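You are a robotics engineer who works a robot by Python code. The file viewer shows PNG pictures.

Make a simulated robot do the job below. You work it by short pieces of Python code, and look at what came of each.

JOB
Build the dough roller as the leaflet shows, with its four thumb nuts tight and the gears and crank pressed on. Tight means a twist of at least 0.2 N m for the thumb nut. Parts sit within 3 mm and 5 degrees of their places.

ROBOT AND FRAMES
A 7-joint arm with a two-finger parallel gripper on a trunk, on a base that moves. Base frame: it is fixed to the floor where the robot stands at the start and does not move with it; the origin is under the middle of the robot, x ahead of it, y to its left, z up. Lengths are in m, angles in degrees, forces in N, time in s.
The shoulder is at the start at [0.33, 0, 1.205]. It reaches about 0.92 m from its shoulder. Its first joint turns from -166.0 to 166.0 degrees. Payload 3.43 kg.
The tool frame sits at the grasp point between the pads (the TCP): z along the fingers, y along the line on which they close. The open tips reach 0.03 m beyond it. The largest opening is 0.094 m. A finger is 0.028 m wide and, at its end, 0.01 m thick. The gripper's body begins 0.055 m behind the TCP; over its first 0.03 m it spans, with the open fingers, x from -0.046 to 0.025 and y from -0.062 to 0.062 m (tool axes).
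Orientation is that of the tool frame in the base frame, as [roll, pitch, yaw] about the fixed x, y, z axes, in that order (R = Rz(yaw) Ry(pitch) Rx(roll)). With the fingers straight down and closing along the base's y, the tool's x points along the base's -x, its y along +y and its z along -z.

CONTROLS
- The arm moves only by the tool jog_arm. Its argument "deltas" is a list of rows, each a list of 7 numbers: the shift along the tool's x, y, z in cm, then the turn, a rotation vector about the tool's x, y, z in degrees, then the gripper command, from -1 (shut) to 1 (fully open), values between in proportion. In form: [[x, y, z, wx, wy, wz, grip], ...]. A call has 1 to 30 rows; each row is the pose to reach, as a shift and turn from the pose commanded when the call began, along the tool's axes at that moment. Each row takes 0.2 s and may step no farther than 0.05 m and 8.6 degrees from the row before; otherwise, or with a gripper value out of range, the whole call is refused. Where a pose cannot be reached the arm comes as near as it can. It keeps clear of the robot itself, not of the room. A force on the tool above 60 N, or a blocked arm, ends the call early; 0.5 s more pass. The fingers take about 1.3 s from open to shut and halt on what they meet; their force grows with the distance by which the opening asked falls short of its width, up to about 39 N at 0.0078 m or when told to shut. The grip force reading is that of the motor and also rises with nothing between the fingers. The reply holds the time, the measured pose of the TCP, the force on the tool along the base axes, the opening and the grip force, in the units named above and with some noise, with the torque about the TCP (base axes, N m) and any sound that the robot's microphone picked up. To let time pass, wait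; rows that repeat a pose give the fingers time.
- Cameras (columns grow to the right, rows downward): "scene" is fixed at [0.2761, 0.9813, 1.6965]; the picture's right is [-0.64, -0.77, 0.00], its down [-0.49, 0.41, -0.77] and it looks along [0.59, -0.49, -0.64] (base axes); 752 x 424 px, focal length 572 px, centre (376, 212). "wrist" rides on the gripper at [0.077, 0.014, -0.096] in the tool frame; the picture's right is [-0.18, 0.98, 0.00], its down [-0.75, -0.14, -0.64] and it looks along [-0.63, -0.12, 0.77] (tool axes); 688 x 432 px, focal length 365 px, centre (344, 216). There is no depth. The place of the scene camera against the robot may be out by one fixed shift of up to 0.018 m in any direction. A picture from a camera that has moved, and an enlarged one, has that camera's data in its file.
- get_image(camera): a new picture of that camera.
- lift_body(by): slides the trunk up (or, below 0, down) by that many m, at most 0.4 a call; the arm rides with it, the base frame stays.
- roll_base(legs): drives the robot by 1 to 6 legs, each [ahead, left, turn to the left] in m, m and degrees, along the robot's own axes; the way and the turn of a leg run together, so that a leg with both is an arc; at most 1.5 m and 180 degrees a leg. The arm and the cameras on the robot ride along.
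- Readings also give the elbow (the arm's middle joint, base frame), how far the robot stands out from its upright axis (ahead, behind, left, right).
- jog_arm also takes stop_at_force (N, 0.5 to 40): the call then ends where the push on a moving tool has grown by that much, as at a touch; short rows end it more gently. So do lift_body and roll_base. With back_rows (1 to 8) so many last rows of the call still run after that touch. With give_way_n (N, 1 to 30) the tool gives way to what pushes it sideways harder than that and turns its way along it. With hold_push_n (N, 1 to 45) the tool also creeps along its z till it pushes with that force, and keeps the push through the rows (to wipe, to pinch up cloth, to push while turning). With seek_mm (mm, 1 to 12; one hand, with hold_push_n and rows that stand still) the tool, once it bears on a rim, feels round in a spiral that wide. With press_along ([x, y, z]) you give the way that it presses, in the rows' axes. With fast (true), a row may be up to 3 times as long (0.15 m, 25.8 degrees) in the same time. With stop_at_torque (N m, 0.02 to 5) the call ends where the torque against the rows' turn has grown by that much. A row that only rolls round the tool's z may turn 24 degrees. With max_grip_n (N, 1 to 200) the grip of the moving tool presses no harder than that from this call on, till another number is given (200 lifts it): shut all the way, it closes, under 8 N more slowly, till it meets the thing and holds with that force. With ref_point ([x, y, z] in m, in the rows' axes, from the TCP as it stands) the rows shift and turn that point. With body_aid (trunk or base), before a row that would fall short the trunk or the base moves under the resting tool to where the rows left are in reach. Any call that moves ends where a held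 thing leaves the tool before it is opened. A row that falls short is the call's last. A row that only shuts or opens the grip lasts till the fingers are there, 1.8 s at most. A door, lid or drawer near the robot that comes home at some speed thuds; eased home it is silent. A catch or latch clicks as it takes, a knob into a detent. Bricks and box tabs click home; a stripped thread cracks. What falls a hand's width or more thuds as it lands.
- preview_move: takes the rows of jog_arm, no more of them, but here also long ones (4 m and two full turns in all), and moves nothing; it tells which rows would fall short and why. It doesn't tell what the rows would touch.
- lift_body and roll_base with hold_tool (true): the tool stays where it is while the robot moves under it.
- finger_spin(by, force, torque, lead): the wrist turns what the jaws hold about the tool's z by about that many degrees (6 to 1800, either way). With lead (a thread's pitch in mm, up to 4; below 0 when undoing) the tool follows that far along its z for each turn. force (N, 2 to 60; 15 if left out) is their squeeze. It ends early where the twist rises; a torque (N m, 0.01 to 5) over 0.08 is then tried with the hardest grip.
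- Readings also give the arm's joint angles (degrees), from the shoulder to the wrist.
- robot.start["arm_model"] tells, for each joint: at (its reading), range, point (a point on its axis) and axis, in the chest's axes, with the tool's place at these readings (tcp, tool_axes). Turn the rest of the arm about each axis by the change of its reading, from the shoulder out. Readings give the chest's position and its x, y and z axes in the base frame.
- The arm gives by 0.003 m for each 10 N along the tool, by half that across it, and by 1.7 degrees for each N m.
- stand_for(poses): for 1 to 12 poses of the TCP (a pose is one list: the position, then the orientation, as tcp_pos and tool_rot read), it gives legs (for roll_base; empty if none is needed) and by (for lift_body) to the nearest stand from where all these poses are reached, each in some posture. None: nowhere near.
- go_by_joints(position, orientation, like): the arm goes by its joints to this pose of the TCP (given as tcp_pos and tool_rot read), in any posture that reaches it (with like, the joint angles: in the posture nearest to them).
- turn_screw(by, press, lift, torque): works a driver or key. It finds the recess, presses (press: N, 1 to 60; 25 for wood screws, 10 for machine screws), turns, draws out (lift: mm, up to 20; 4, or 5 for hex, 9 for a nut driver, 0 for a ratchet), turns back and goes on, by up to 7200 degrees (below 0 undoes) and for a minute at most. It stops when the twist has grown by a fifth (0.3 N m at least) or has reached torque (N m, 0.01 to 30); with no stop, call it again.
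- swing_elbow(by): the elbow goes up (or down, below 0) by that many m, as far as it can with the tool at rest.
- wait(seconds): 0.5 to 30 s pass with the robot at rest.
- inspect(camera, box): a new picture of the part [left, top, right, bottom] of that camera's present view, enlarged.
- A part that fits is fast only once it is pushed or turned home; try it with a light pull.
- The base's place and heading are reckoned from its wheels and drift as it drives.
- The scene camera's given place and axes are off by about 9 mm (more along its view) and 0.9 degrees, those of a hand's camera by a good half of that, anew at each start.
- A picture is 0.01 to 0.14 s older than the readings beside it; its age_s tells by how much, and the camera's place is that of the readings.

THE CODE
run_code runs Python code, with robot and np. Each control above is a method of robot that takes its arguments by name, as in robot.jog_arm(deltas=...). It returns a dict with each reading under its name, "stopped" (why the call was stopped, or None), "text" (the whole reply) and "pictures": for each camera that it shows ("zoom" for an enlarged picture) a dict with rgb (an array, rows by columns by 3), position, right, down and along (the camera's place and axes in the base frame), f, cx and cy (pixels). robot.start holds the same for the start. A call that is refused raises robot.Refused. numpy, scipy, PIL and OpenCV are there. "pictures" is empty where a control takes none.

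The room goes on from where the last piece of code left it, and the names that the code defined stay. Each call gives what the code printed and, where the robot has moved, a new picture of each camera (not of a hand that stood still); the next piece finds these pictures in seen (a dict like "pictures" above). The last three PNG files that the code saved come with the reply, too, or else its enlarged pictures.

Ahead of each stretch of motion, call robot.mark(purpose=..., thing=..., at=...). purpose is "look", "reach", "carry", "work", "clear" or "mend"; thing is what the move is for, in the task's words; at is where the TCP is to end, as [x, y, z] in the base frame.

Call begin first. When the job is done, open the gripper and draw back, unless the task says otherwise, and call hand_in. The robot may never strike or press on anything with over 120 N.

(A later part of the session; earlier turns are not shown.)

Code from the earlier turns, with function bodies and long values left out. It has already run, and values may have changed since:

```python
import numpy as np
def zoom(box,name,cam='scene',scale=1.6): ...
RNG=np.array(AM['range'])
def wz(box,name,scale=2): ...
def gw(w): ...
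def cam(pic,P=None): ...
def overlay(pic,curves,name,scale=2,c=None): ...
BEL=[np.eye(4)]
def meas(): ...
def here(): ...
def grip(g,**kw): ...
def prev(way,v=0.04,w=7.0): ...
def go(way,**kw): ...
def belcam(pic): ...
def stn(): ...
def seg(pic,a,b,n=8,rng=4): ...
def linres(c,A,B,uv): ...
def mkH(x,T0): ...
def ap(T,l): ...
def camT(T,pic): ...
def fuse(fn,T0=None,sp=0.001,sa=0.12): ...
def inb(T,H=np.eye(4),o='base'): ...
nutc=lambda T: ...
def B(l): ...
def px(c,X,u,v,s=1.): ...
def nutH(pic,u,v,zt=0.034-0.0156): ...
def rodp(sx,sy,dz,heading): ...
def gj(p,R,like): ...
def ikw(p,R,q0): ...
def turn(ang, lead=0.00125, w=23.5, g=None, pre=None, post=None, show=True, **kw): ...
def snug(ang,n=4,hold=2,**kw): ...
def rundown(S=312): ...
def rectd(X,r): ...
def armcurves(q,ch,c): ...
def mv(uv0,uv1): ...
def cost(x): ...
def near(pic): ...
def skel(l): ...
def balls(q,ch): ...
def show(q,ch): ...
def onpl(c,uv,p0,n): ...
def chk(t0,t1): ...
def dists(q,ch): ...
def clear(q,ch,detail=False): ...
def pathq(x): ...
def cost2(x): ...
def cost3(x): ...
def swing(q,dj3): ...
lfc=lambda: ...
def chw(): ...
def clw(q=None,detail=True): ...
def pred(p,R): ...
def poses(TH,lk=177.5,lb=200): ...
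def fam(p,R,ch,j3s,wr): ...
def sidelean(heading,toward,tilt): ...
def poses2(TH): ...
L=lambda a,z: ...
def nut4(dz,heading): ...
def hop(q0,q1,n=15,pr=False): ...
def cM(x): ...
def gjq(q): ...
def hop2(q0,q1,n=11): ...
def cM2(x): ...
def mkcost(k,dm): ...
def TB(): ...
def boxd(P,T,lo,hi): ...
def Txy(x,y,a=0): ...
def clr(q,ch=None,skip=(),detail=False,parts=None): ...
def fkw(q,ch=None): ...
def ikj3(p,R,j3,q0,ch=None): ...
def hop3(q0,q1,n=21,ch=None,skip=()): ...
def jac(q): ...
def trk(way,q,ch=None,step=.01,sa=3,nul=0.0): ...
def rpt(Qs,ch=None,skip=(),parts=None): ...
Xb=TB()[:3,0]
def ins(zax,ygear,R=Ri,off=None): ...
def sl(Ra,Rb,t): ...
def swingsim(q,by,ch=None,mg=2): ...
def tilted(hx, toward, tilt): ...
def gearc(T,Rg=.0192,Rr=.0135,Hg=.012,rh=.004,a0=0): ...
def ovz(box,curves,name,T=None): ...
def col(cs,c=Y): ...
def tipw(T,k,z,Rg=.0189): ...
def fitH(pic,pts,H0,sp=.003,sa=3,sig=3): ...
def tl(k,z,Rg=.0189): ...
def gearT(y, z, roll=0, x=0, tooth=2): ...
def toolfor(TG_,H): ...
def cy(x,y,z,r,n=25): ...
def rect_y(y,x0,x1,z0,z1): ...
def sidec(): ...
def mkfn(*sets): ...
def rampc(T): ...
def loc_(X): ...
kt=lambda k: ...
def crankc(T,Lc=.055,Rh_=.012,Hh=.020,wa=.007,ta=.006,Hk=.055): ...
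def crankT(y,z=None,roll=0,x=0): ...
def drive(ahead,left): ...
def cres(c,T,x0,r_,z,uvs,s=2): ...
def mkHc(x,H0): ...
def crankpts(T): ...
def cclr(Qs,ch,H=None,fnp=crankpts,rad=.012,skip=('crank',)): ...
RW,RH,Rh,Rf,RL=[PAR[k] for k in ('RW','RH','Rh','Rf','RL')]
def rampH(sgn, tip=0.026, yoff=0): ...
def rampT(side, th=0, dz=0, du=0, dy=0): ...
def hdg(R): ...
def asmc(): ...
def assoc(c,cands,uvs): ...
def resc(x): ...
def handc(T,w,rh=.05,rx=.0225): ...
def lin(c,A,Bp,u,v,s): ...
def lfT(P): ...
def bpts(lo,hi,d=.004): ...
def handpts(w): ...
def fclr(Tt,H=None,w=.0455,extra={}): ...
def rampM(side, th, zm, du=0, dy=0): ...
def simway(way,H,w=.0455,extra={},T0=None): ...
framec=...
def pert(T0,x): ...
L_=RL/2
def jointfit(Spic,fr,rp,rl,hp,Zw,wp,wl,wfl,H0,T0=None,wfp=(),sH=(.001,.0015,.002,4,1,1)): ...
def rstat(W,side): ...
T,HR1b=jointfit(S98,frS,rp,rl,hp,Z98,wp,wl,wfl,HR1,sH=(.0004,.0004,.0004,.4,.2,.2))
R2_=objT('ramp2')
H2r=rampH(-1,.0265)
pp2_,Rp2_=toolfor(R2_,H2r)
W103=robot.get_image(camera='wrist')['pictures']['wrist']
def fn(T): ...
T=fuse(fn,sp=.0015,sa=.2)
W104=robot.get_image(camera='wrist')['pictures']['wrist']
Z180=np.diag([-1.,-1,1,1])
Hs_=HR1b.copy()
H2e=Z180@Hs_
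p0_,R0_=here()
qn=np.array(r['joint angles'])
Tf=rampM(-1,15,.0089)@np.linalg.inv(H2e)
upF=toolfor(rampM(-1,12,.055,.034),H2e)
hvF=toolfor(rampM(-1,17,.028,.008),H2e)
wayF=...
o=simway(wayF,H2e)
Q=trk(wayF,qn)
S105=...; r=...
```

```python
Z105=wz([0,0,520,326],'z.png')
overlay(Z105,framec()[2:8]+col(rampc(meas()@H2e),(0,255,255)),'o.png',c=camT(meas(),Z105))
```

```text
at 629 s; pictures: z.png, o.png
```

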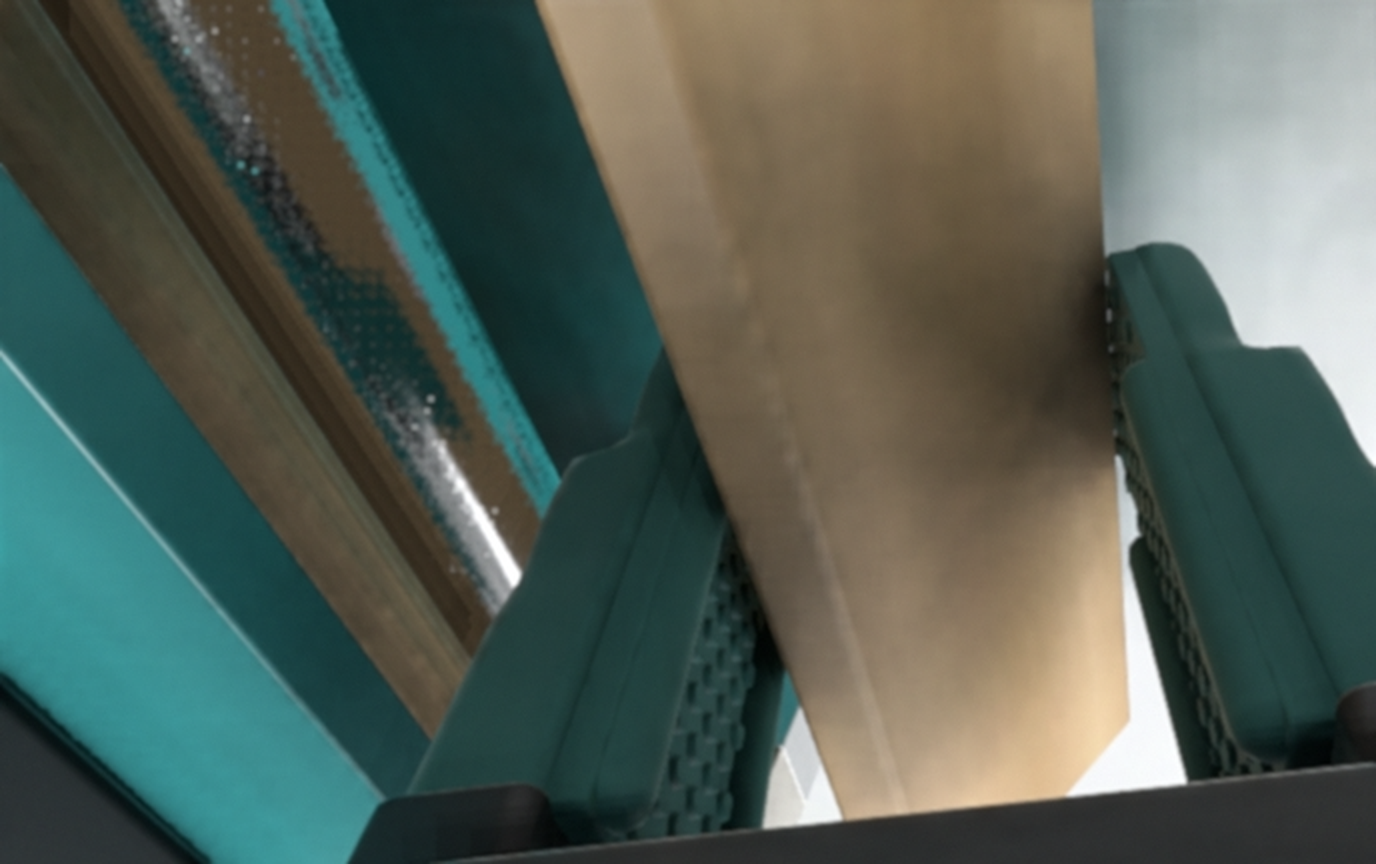

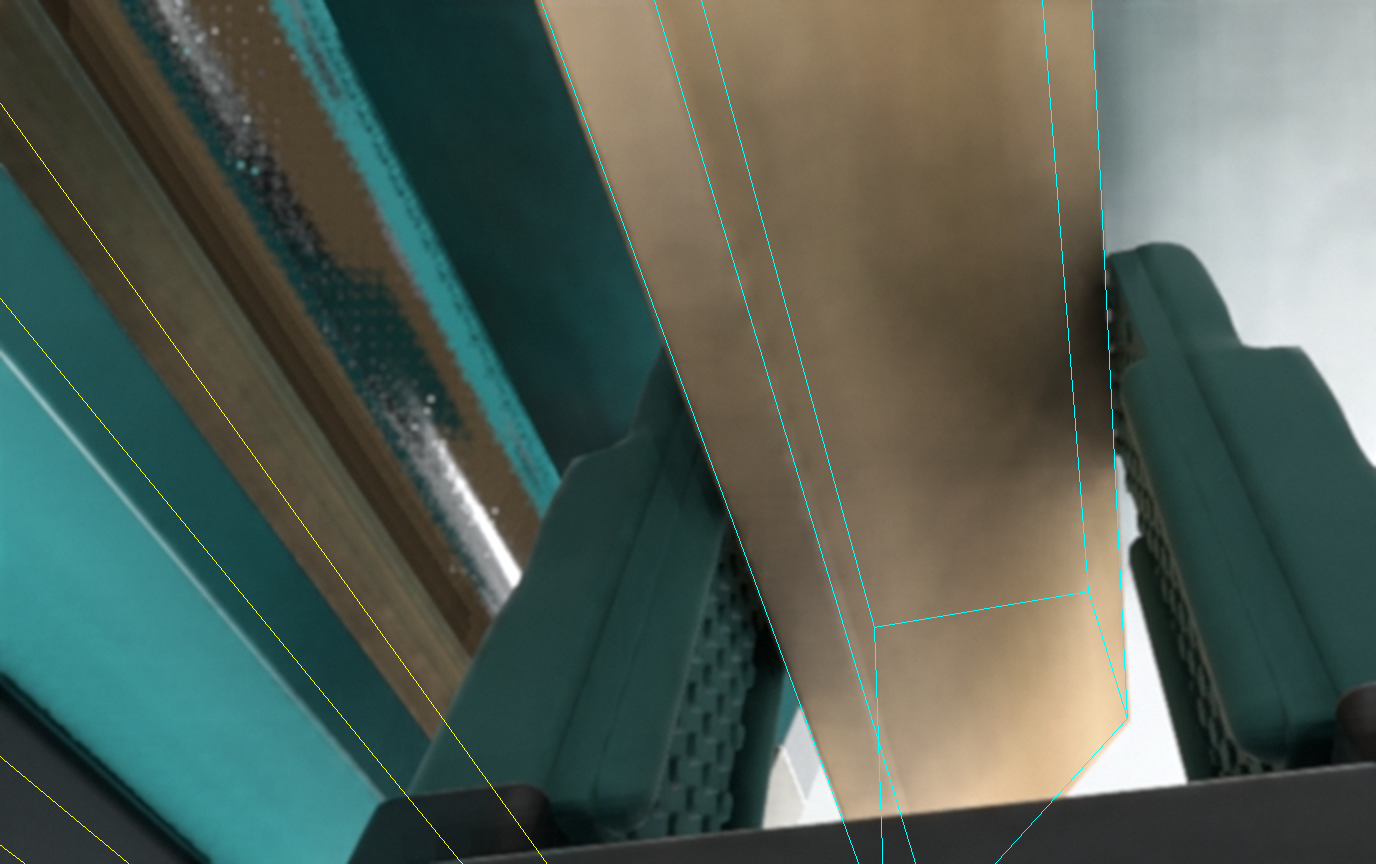

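```python
frS2=[((-.03,.08,.155),657,71),((.0415,.089,.0182),304,445),((-.0415,.089,.0182),589,599),((-.0412,.089,.077),624,393),((.042,.089,.077),330,246)]
rp=[((0,L_,RH),817,285),((-Rf,L_,RH),844,305),((-RW,L_,Rh),898,502),((-RW,L_,0),836,595),((0,L_,0),694,473)]
rl=[((0,L_,RH),(0,0,RH),1015,134),((-RW,L_,0),(-RW,0,0),1040,428)]
hp=[((-.0225,.048,-.055),1243,232),((.0225,.048,-.055),1334,163)]
lowE2=((-RW,L_,Rh),(-RW,0,Rh)); topE2=((0,L_,RH),(0,0,RH))
wp2=[((-RW,L_,Rh),1130,720)]
wl2=[(*lowE2,1091,0),(*lowE2,1104,255),(*topE2,535,0),(*topE2,662,345),(*topE2,843,820),((-RW,L_,Rh),(-Rf,L_,RH),1067,796)]
eb=((-.0411,-.05,.130),(-.0411,.05,.130)); et=((-.0411,-.05,.1378),(-.0411,.05,.1378))
wfl=[(*eb,2,164),(*eb,431,738),(*et,0,350),(*et,384,798)]
T,HR2_=jointfit(S105,frS2,rp,rl,hp,Z105,wp2,wl2,wfl,H2e,sH=(.0015,.001,.0015,1.5,.7,.7))
rstat(T@HR2_,-1); rstat(meas()@H2e,-1)
overlay(S105,col(rampc(T@HR2_),(0,255,255))+col(rampc(rampT(1,0))),'o2.png',c=cam(S105))
```

```text
T [-0.3  1.  -1.6] [ 0.06  0.   -0.04] H [-0.6 -0.  -1. ] [ 0.4   0.04 -0.25] [-1.3  0.8]
[ 0.5 -0.3 -0.3  1.1 -0.5 -0.8  0.1  0.1  0.   0.4 -0.1 -0.2 -0.5  0.1  0.4  0.   0.2 -0.3  0.4  0.3  0.2  0.1 -0.1  1.   1.2 -0.7 -0.   0.6  0.2 -0.1  0.2
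 -0.8  0.1 -0.4  0.3  0.2 -0.1 -0.5]
mouth du 7.8 dy 2.9 z 28.4 | tilt 17.48 yaw 0.38 roll -0.14 | low edge z 18.1
mouth du 7.7 dy 1.2 z 28.9 | tilt 17.07 yaw 0.19 roll -0.10 | low edge z 18.7
at 629 s; pictures: o2.png
```

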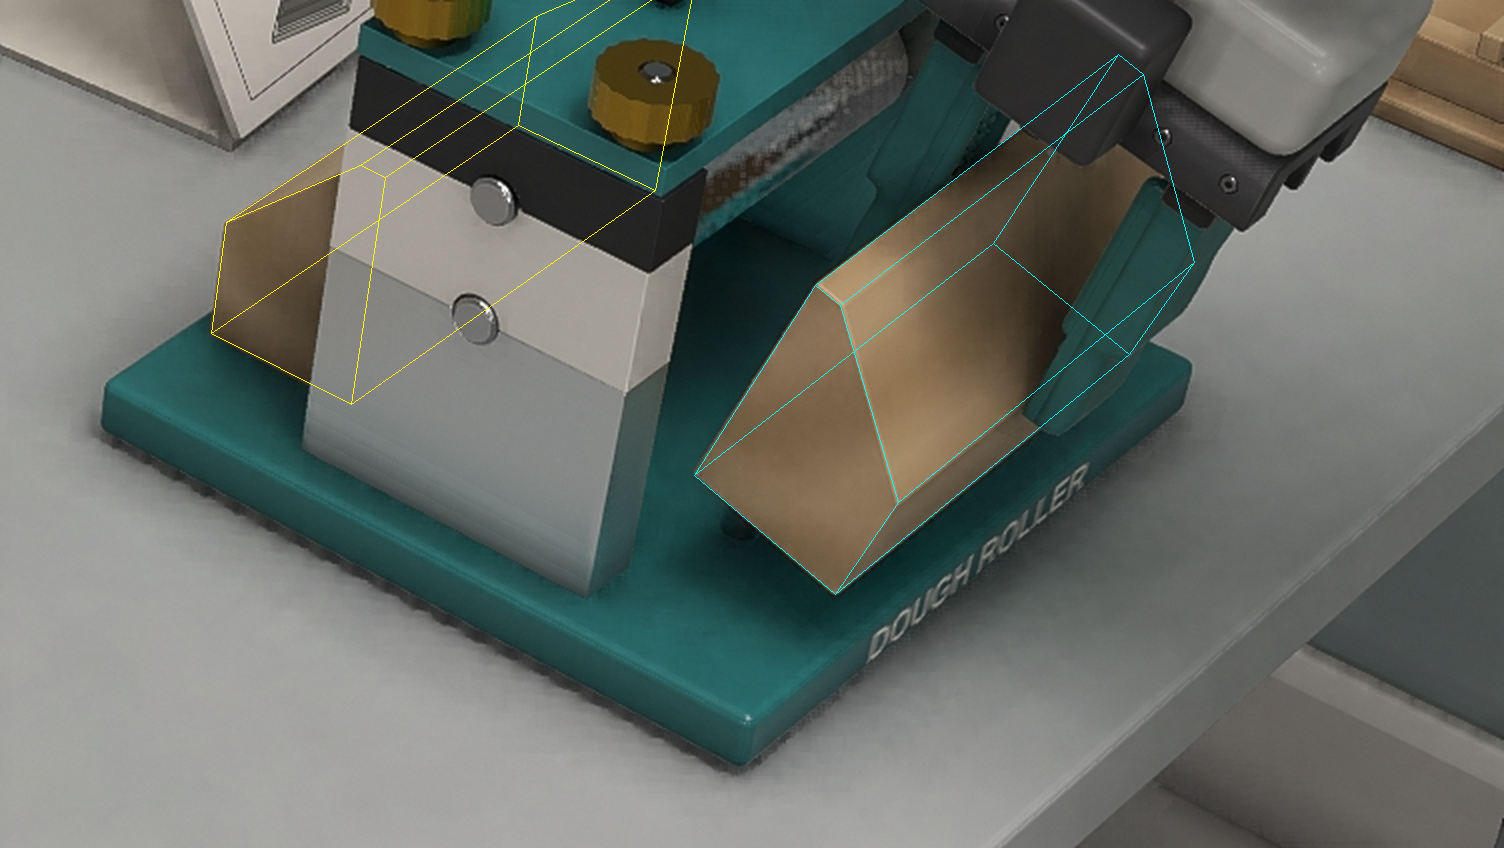

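```python
BEL[0]=T
Tf=rampM(-1,15.5,.0092,.0006)@np.linalg.inv(HR2_); print(fclr(Tf,None,.0441),fclr(Tf,None,.050))
r=go([toolfor(rampM(-1,15.5,.0190,.0006),HR2_)],v=.005,w=1.5,hold=2,stop_at_force=5)
S106=zoom([465,130,555,215],'s1.png','scene',2)
Z106=wz([0,0,520,326],'z.png')
overlay(S106,col(rampc(BEL[0]@HR2_),(0,255,255)),'o2.png',c=cam(S106))
rstat(meas()@HR2_,-1)
```

```text
[(4.5, 'top')] [(3.8, 'top')]
t 631.0 p [0.8709, 0.0151, 0.9512] rot [-168.0, 0.0, -82.4] F [0.4, 0.1, -1.6] T [-0.05, 0.01, 0.0] w 0.0439 gf 23.1 q [50.7, 65.2, -123.1, 123.7, 38.5, -77.1, -11.1] elb [0.7046, -0.3014, 1.2182]
['mean force: [-0.02, 0.36, -2.11]', "joints allow a turn about the tool's z of: [240.0, -190.0]"]
  cam-tool [0.8717 0.0159 0.951 ] [-167.92    0.07  -82.28] err mm [ 2.4 -1.2  1.2] deg [ 0.08 -0.38 -0.03]
mouth du -1.5 dy -1.9 z 20.4 | tilt 15.85 yaw -0.09 roll 0.00 | low edge z 11.0
at 631 s; pictures: scene, wrist, s1.png, z.png, o2.png
```

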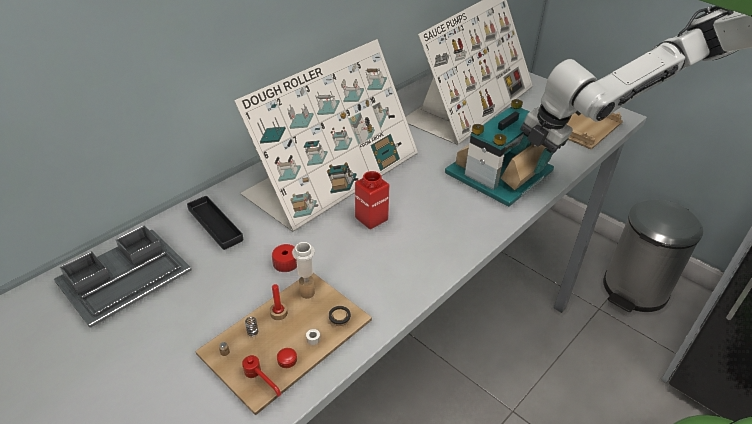

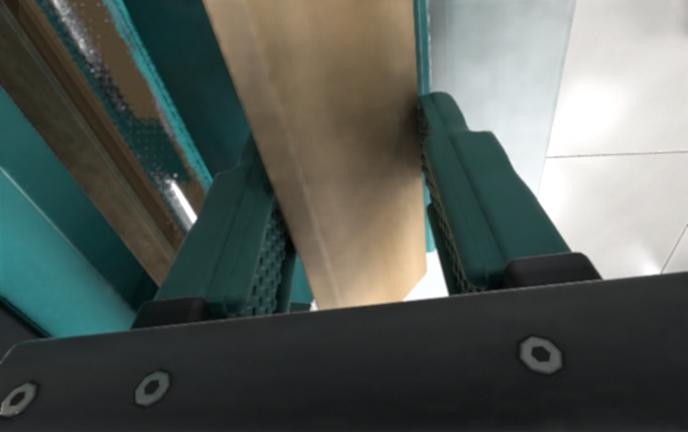

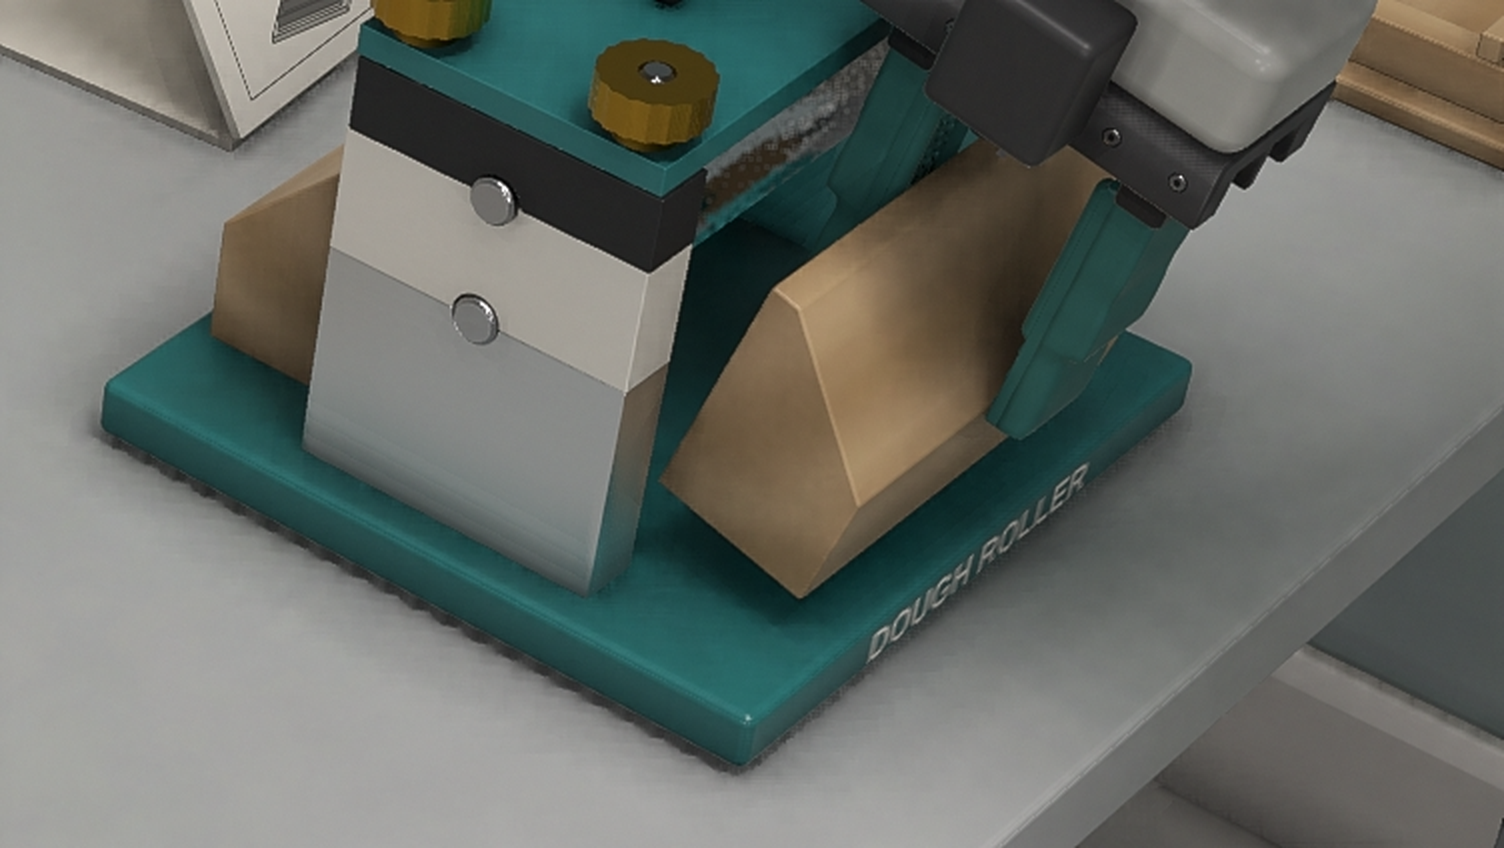

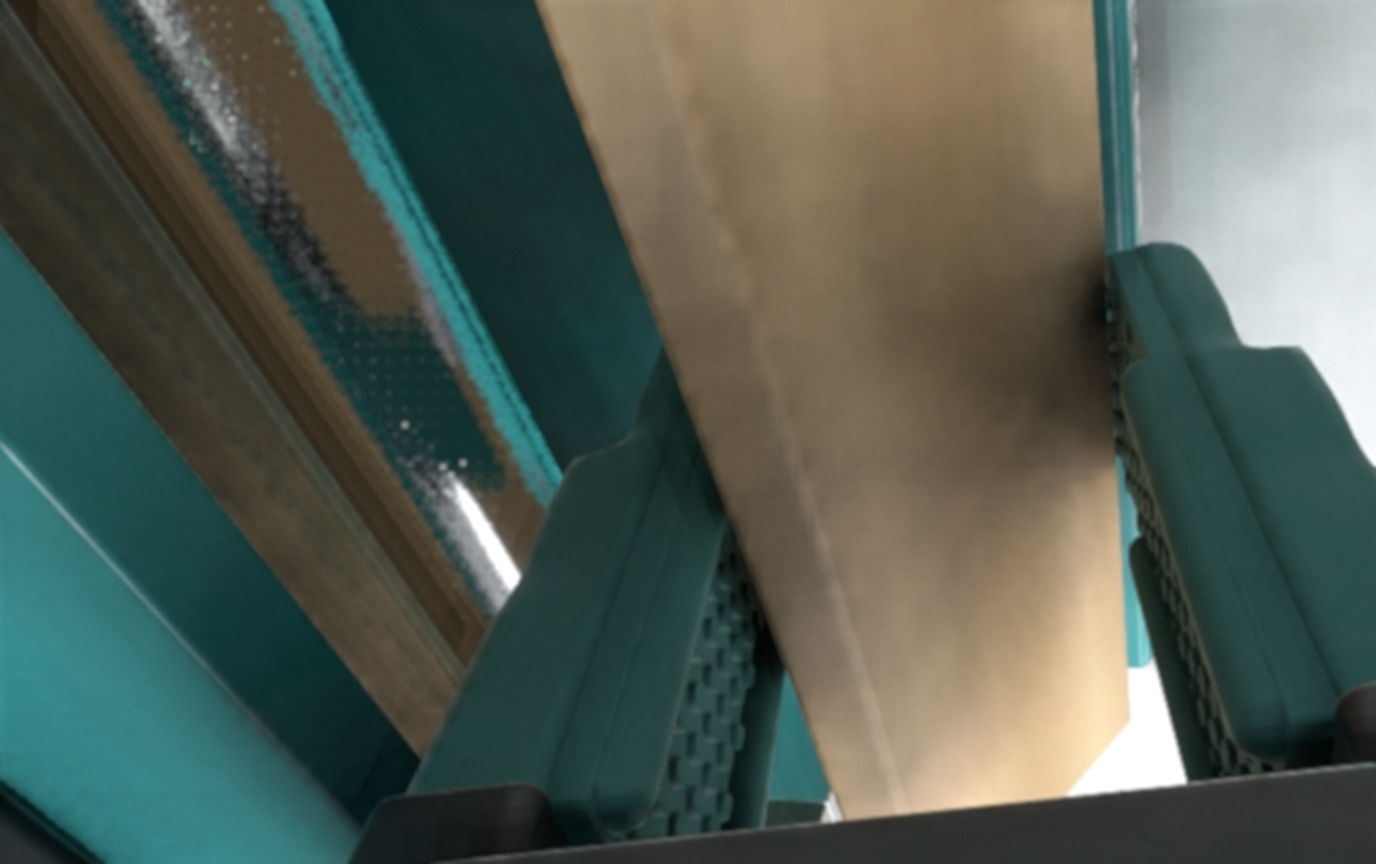

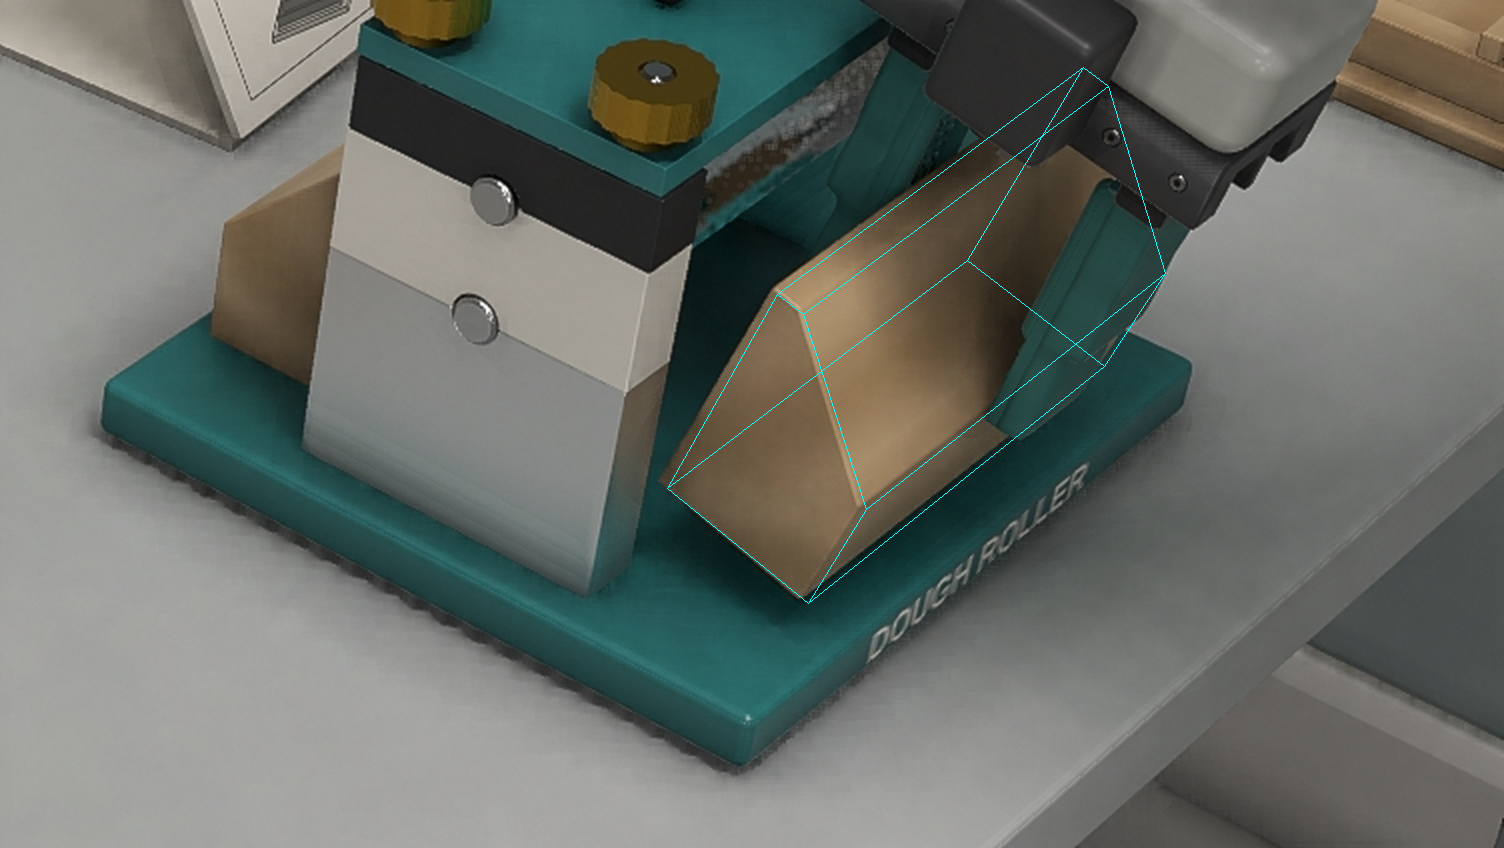

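```python
rp=[((0,L_,RH),774,287),((-Rf,L_,RH),800,307),((-RW,L_,Rh),859,505),((-RW,L_,0),800,599),((0,L_,0),660,481)]
rl=[((0,L_,RH),(0,0,RH),978,137),((-RW,L_,0),(-RW,0,0),1008,436)]
hp=[((-.0225,.048,-.055),1190,230),((.0225,.048,-.055),1283,163)]
wfl=[(*eb,0,228),(*eb,419,758),(*et,0,445),(*et,355,822)]
T,HR2b=jointfit(S106,frS2,rp,rl,hp,Z106,wp2,wl2,wfl,HR2_,wfp=[((-.094,.0997,.0182),1152,667)],sH=(.0005,.0005,.0005,.4,.2,.2))
rstat(T@HR2b,-1)
```

```text
T [-0.2  2.  -1.1] [ 0.14  0.07 -0.07] H [ 0.  0. -0.] [-0.08 -0.02 -0.01] [-1.2  1. ]
[ 0.4 -0.4 -0.3  1.  -0.6 -0.9  0.   0.  -0.   0.3 -0.4  0.2 -0.5  0.3  0.2 -0.4  0.4 -0.4  0.2  0.2 -0.6  0.6  0.2  1.   1.5 -0.7  0.   0.7  0.1 -0.2  0.4
 -0.7  0.2 -0.3  0.4  0.5  0.  -0.6 -0.3  1.3]
mouth du -1.4 dy 0.1 z 19.3 | tilt 15.72 yaw -0.15 roll 0.16 | low edge z 9.9
at 631 s; pictures: none, as the robot has not moved
```

```python
BEL[0]=T
robot.mark(purpose='carry',thing='second ramp',at=Tf[:3,3].tolist())
r=go([toolfor(rampM(-1,15.5,.0180,.0005),HR2b),toolfor(rampM(-1,15.5,.0078,.0005),HR2b)],v=.0018,w=1.5,blend=.0005,hold=2,stop_at_force=5)
print(r['stopped']); rstat(meas()@HR2b,-1); rstat(BEL[0]@HR2b,-1)
print('F in base',np.array(r['contact_force'])@TB()[:3,:3],np.array(r['torque'])@TB()[:3,:3])
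S107=zoom([465,130,555,215],'s1.png','scene',2)
overlay(S107,col(rampc(rampT(-1,15.5)),(0,255,255)),'o2.png',c=cam(S107))
```

```text
STOPPED: stopped in row 10: the force on the tool changed by as much as was asked; the commanded pose now lies on the row's line, as far along as the tool got
t 633.6 p [0.8708, 0.0153, 0.9417] rot [-168.5, 0.0, -82.1] F [0.7, 0.4, -2.2] T [-0.03, 0.06, 0.04] w 0.0439 gf 22.8 q [50.6, 64.6, -123.9, 122.4, 38.4, -76.1, -11.9] elb [0.7047, -0.299, 1.2149]
["joints allow a turn about the tool's z of: [240.0, -190.0]", "stopped in row 10: the force on the tool changed by as much as was asked; the commanded pose now lies on the row's line, as far along as the tool got"]
  cam-tool [0.8713 0.0151 0.9414] [-168.45    0.07  -81.97] err mm [0. 0. 0.] deg [0. 0. 0.]
stopped in row 10: the force on the tool changed by as much as was asked; the commanded pose now lies on the row's line, as far along as the tool got
mouth du -0.6 dy -2.1 z 10.6 | tilt 15.26 yaw 0.23 roll 0.02 | low edge z 1.5
mouth du 0.5 dy 0.0 z 10.7 | tilt 15.50 yaw -0.00 roll 0.00 | low edge z 1.5
F in base [ 0.7437  0.3112 -2.2   ] [-0.0224  0.0632  0.04  ]
at 634 s; pictures: scene, wrist, s1.png, o2.png
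```

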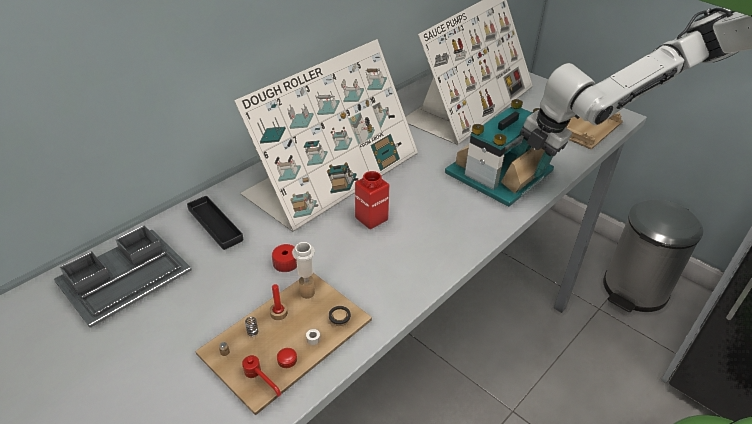

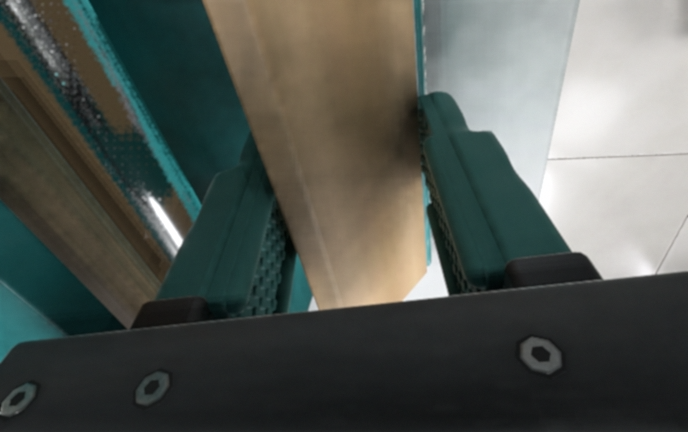

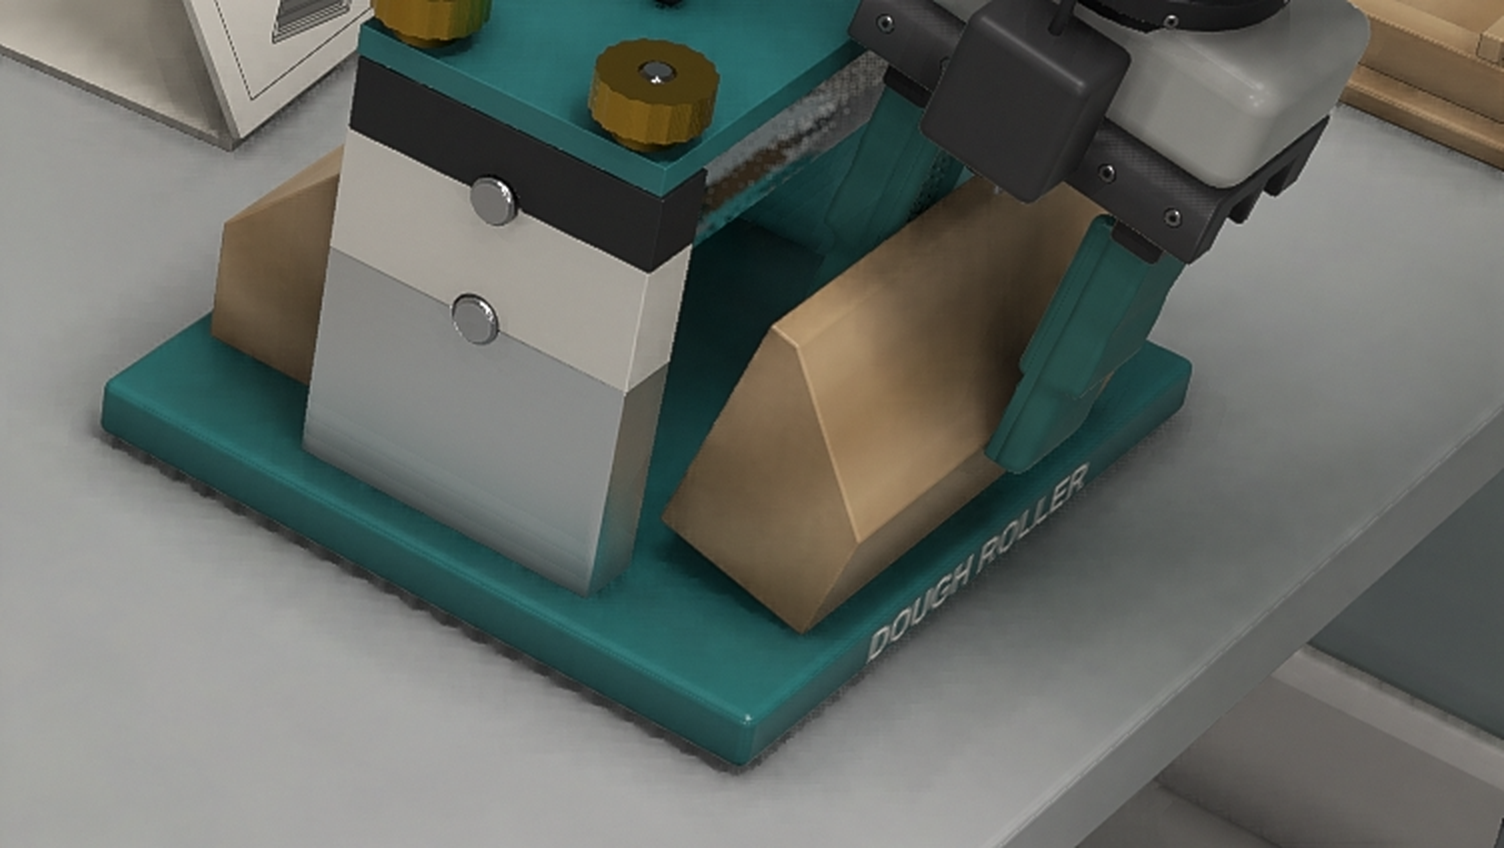

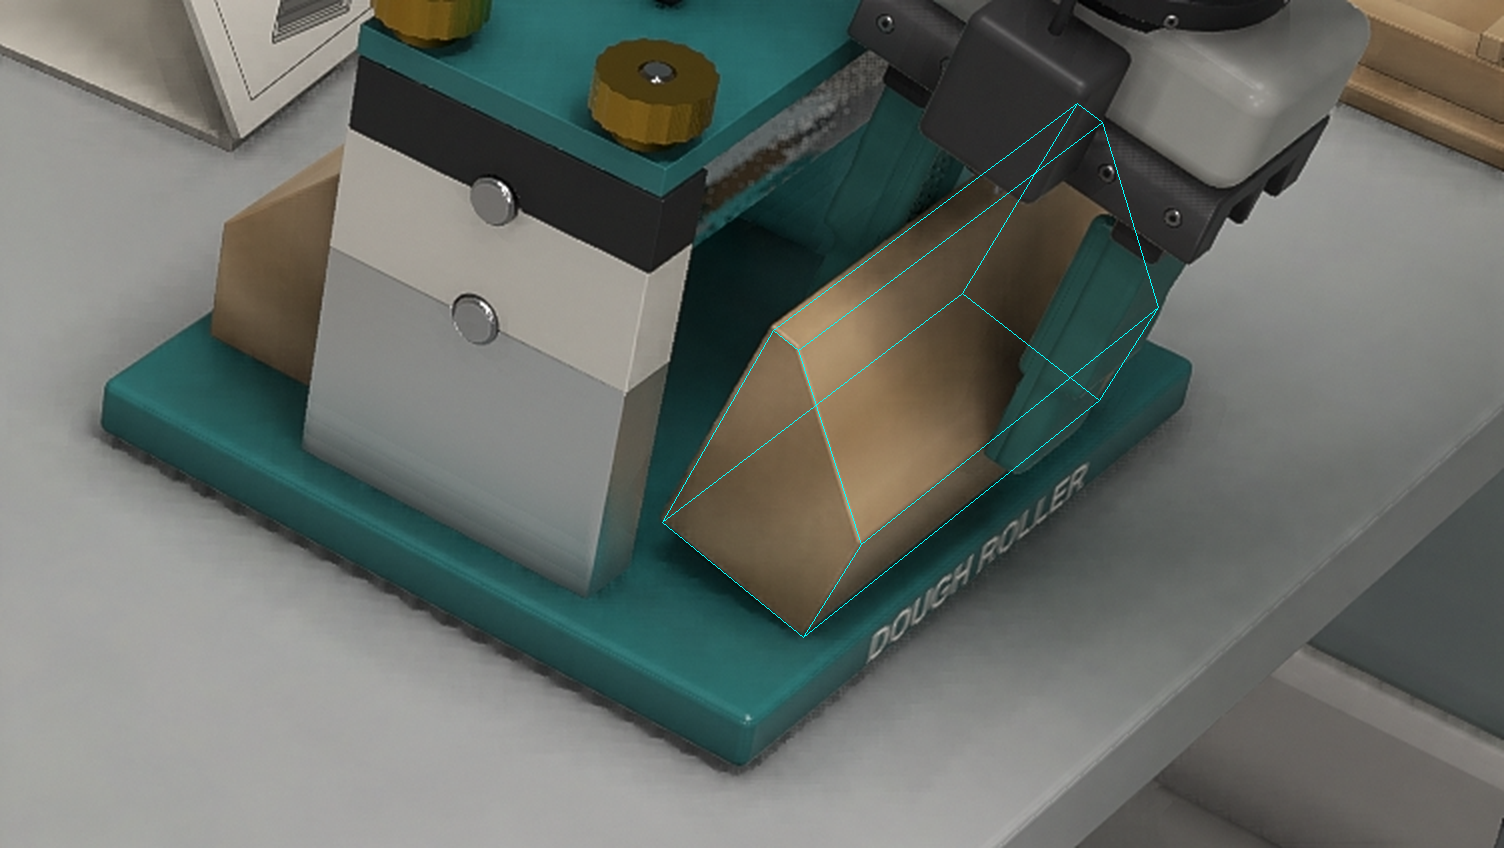

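```python
p0_,R0_=here()
print(p0_,R0_)
robot.mark(purpose='clear',thing='second ramp',at=[float(x) for x in (p0_-R0_[:,2]*.06-Xb*.004)])
r=grip(gw(.0500))
print(r['text'] if isinstance(r,dict) else r)
r=go([(p0_-R0_[:,2]*.01-Xb*.001,R0_),(p0_-R0_[:,2]*.06-Xb*.004,R0_)],v=.010,w=3,stop_at_force=8)
print(r['text'] if isinstance(r,dict) else r)
S=zoom([465,130,555,215],'s1.png','scene',2); overlay(S,col(rampc(rampT(-1,0)),(0,255,255)),'o2.png',c=cam(S))
```

```text
[0.8698 0.0072 0.9417] [[ 0.1225 -0.9715  0.2031]
 [-0.9925 -0.1197  0.0261]
 [-0.0011 -0.2048 -0.9788]]
t 634.1 p [0.8713, 0.0153, 0.9415] rot [-168.5, 0.0, -82.1] F [-0.1, -0.5, 0.3] T [0.0, 0.01, 0.01] w 0.0499 gf 0.1 q [50.6, 64.6, -123.8, 122.2, 38.4, -76.1, -12.0] elb [0.7047, -0.299, 1.2149]
['mean force: [-0.07, -0.11, -0.59]', "joints allow a turn about the tool's z of: [240.0, -190.0]"]
  cam-tool [0.8719 0.0162 0.9409] [-168.42    0.17  -82.  ] err mm [ 2.5 -1.  -0.7] deg [0.13 0.21 0.26]
time: 634.1
tcp_pos: [0.8713, 0.0153, 0.9415]
tool_rot: [-168.5, 0.0, -82.1]
contact_force: [-0.1, -0.5, 0.3]
mean force: [-0.07, -0.11, -0.59]
torque: [0.0, 0.01, 0.01]
gripper_width: 0.0499
grasp_force: 0.1
joint angles: [50.6, 64.6, -123.8, 122.2, 38.4, -76.1, -12.0]
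elbow: [0.7047, -0.299, 1.2149]
joints allow a turn about the tool's z of: [240.0, -190.0]
trunk travel left (down, up): [-0.59, 0.02]
robot x, y, heading: [0.1427, -0.0641, -0.1]
stands out: [0.771, 0.45, 0.348, 0.342]
chest position: [0.4724, -0.0662, 1.3951]
chest axes: [[1.0, -0.0032, -0.0002], [0.0032, 1.0, 0.0], [0.0002, 0.0, 1.0]]
t 637.0 p [0.8555, 0.0132, 0.9993] rot [-168.5, 0.0, -82.1] F [0.4, 0.4, -0.8] T [-0.04, -0.06, -0.02] w 0.0498 gf 0.0 q [52.4, 68.5, -119.9, 131.9, 42.7, -82.3, -9.6] elb [0.7034, -0.3172, 1.2445]
["joints allow a turn about the tool's z of: [230.0, -190.0]"]
  cam-tool [0.856  0.0138 0.9987] [-168.4     0.15  -82.02] err mm [ 2.7 -1.2 -1.6] deg [0.12 0.19 0.24]
time: 637.0
tcp_pos: [0.8555, 0.0132, 0.9993]
tool_rot: [-168.5, 0.0, -82.1]
contact_force: [0.4, 0.4, -0.8]
torque: [-0.04, -0.06, -0.02]
gripper_width: 0.0498
grasp_force: 0.0
joint angles: [52.4, 68.5, -119.9, 131.9, 42.7, -82.3, -9.6]
elbow: [0.7034, -0.3172, 1.2445]
joints allow a turn about the tool's z of: [230.0, -190.0]
trunk travel left (down, up): [-0.59, 0.02]
robot x, y, heading: [0.1427, -0.0641, -0.1]
stands out: [0.755, 0.45, 0.348, 0.342]
chest position: [0.4723, -0.0662, 1.3951]
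chest axes: [[1.0, -0.0032, -0.0002], [0.0032, 1.0, 0.0], [0.0002, 0.0, 1.0]]
at 637 s; pictures: scene, wrist, s1.png, o2.png
```

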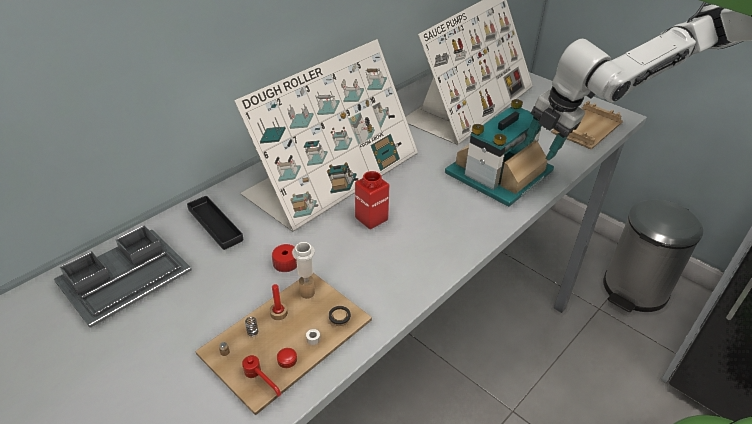

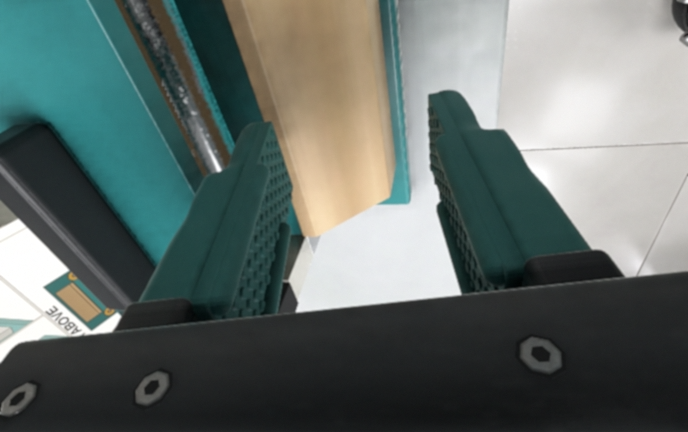

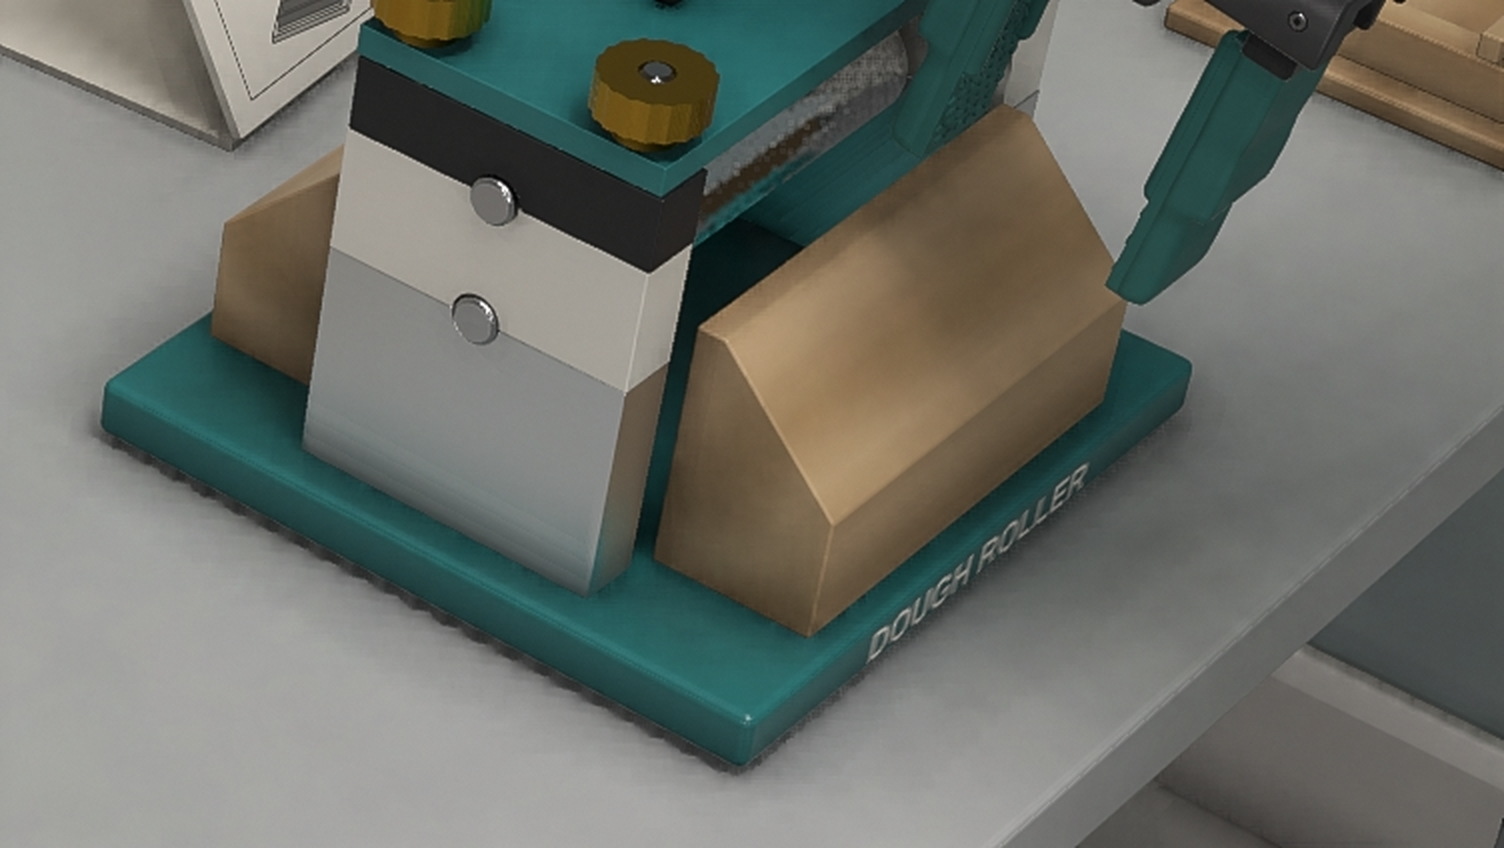

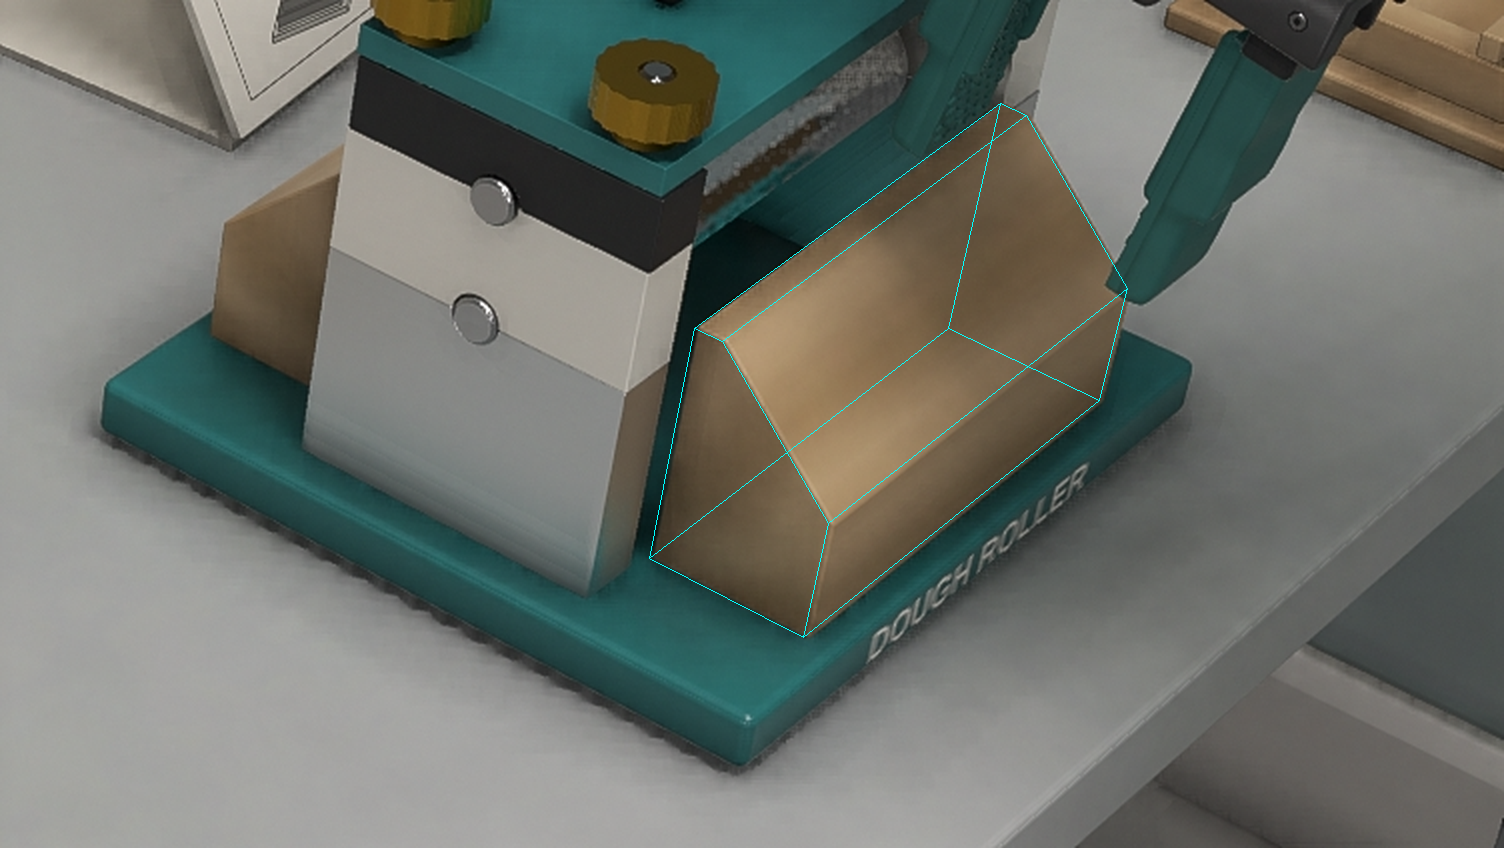

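```python
import inspect as _i
p0_,R0_=here(); print(p0_)
for tgt in ([0.835,0.05,1.09],[0.83,0.12,1.09],[0.83,0.2,1.08],[0.83,0.08,1.07]):
    way=[(p0_-R0_[:,2]*.035-Xb*.002,R0_),(np.array(tgt),R0_)]
    print(tgt); 
    try:
        print(prev(way))
    except Exception as e: print('E',e)
S=zoom([230,35,420,230],'s1.png','scene',2)
```

```text
[0.8537 0.0052 1.0004]
[0.835, 0.05, 1.09]
[  44.   72. -107.  141.   54.  -94.    0.] {'sh': array([ 0.47, -0.07,  1.4 ]), 'el': array([ 0.75, -0.29,  1.27]), 'f0': array([ 0.76, -0.18,  1.26]), 'f6': array([0.73, 0.05, 1.28]), 'wr': array([0.79, 0.05, 1.29]), 'tcp': array([0.83, 0.06, 1.09])}
every row is in reach
[  44.4073   72.2184 -107.0692  141.4205   54.0089  -93.8549    0.3884]
[0.83, 0.12, 1.09]
[  32.   70. -103.  137.   55.  -98.    7.] {'sh': array([ 0.47, -0.07,  1.4 ]), 'el': array([ 0.78, -0.22,  1.26]), 'f0': array([ 0.79, -0.11,  1.25]), 'f6': array([0.73, 0.11, 1.28]), 'wr': array([0.79, 0.12, 1.29]), 'tcp': array([0.83, 0.13, 1.09])}
every row is in reach
[  31.9411   69.514  -103.4504  136.8849   54.6328  -97.6893    6.9454]
[0.83, 0.2, 1.08]
[  18.   67. -100.  128.   54.  -99.   11.] {'sh': array([ 0.47, -0.07,  1.4 ]), 'el': array([ 0.81, -0.14,  1.25]), 'f0': array([ 0.8 , -0.03,  1.24]), 'f6': array([0.73, 0.18, 1.27]), 'wr': array([0.79, 0.2 , 1.28]), 'tcp': array([0.83, 0.21, 1.08])}
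every row is in reach
[ 18.1321  67.2155 -99.7931 127.578   54.4636 -98.7871  10.7751]
[0.83, 0.08, 1.07]
[  40.   69. -109.  139.   51.  -95.    3.] {'sh': array([ 0.47, -0.07,  1.4 ]), 'el': array([ 0.76, -0.26,  1.25]), 'f0': array([ 0.77, -0.15,  1.24]), 'f6': array([0.73, 0.07, 1.26]), 'wr': array([0.79, 0.08, 1.27]), 'tcp': array([0.83, 0.09, 1.07])}
every row is in reach
[  39.5883   69.2375 -108.7898  138.6722   50.7426  -94.5669    3.0011]
at 637 s; pictures: scene, wrist, s1.png
```

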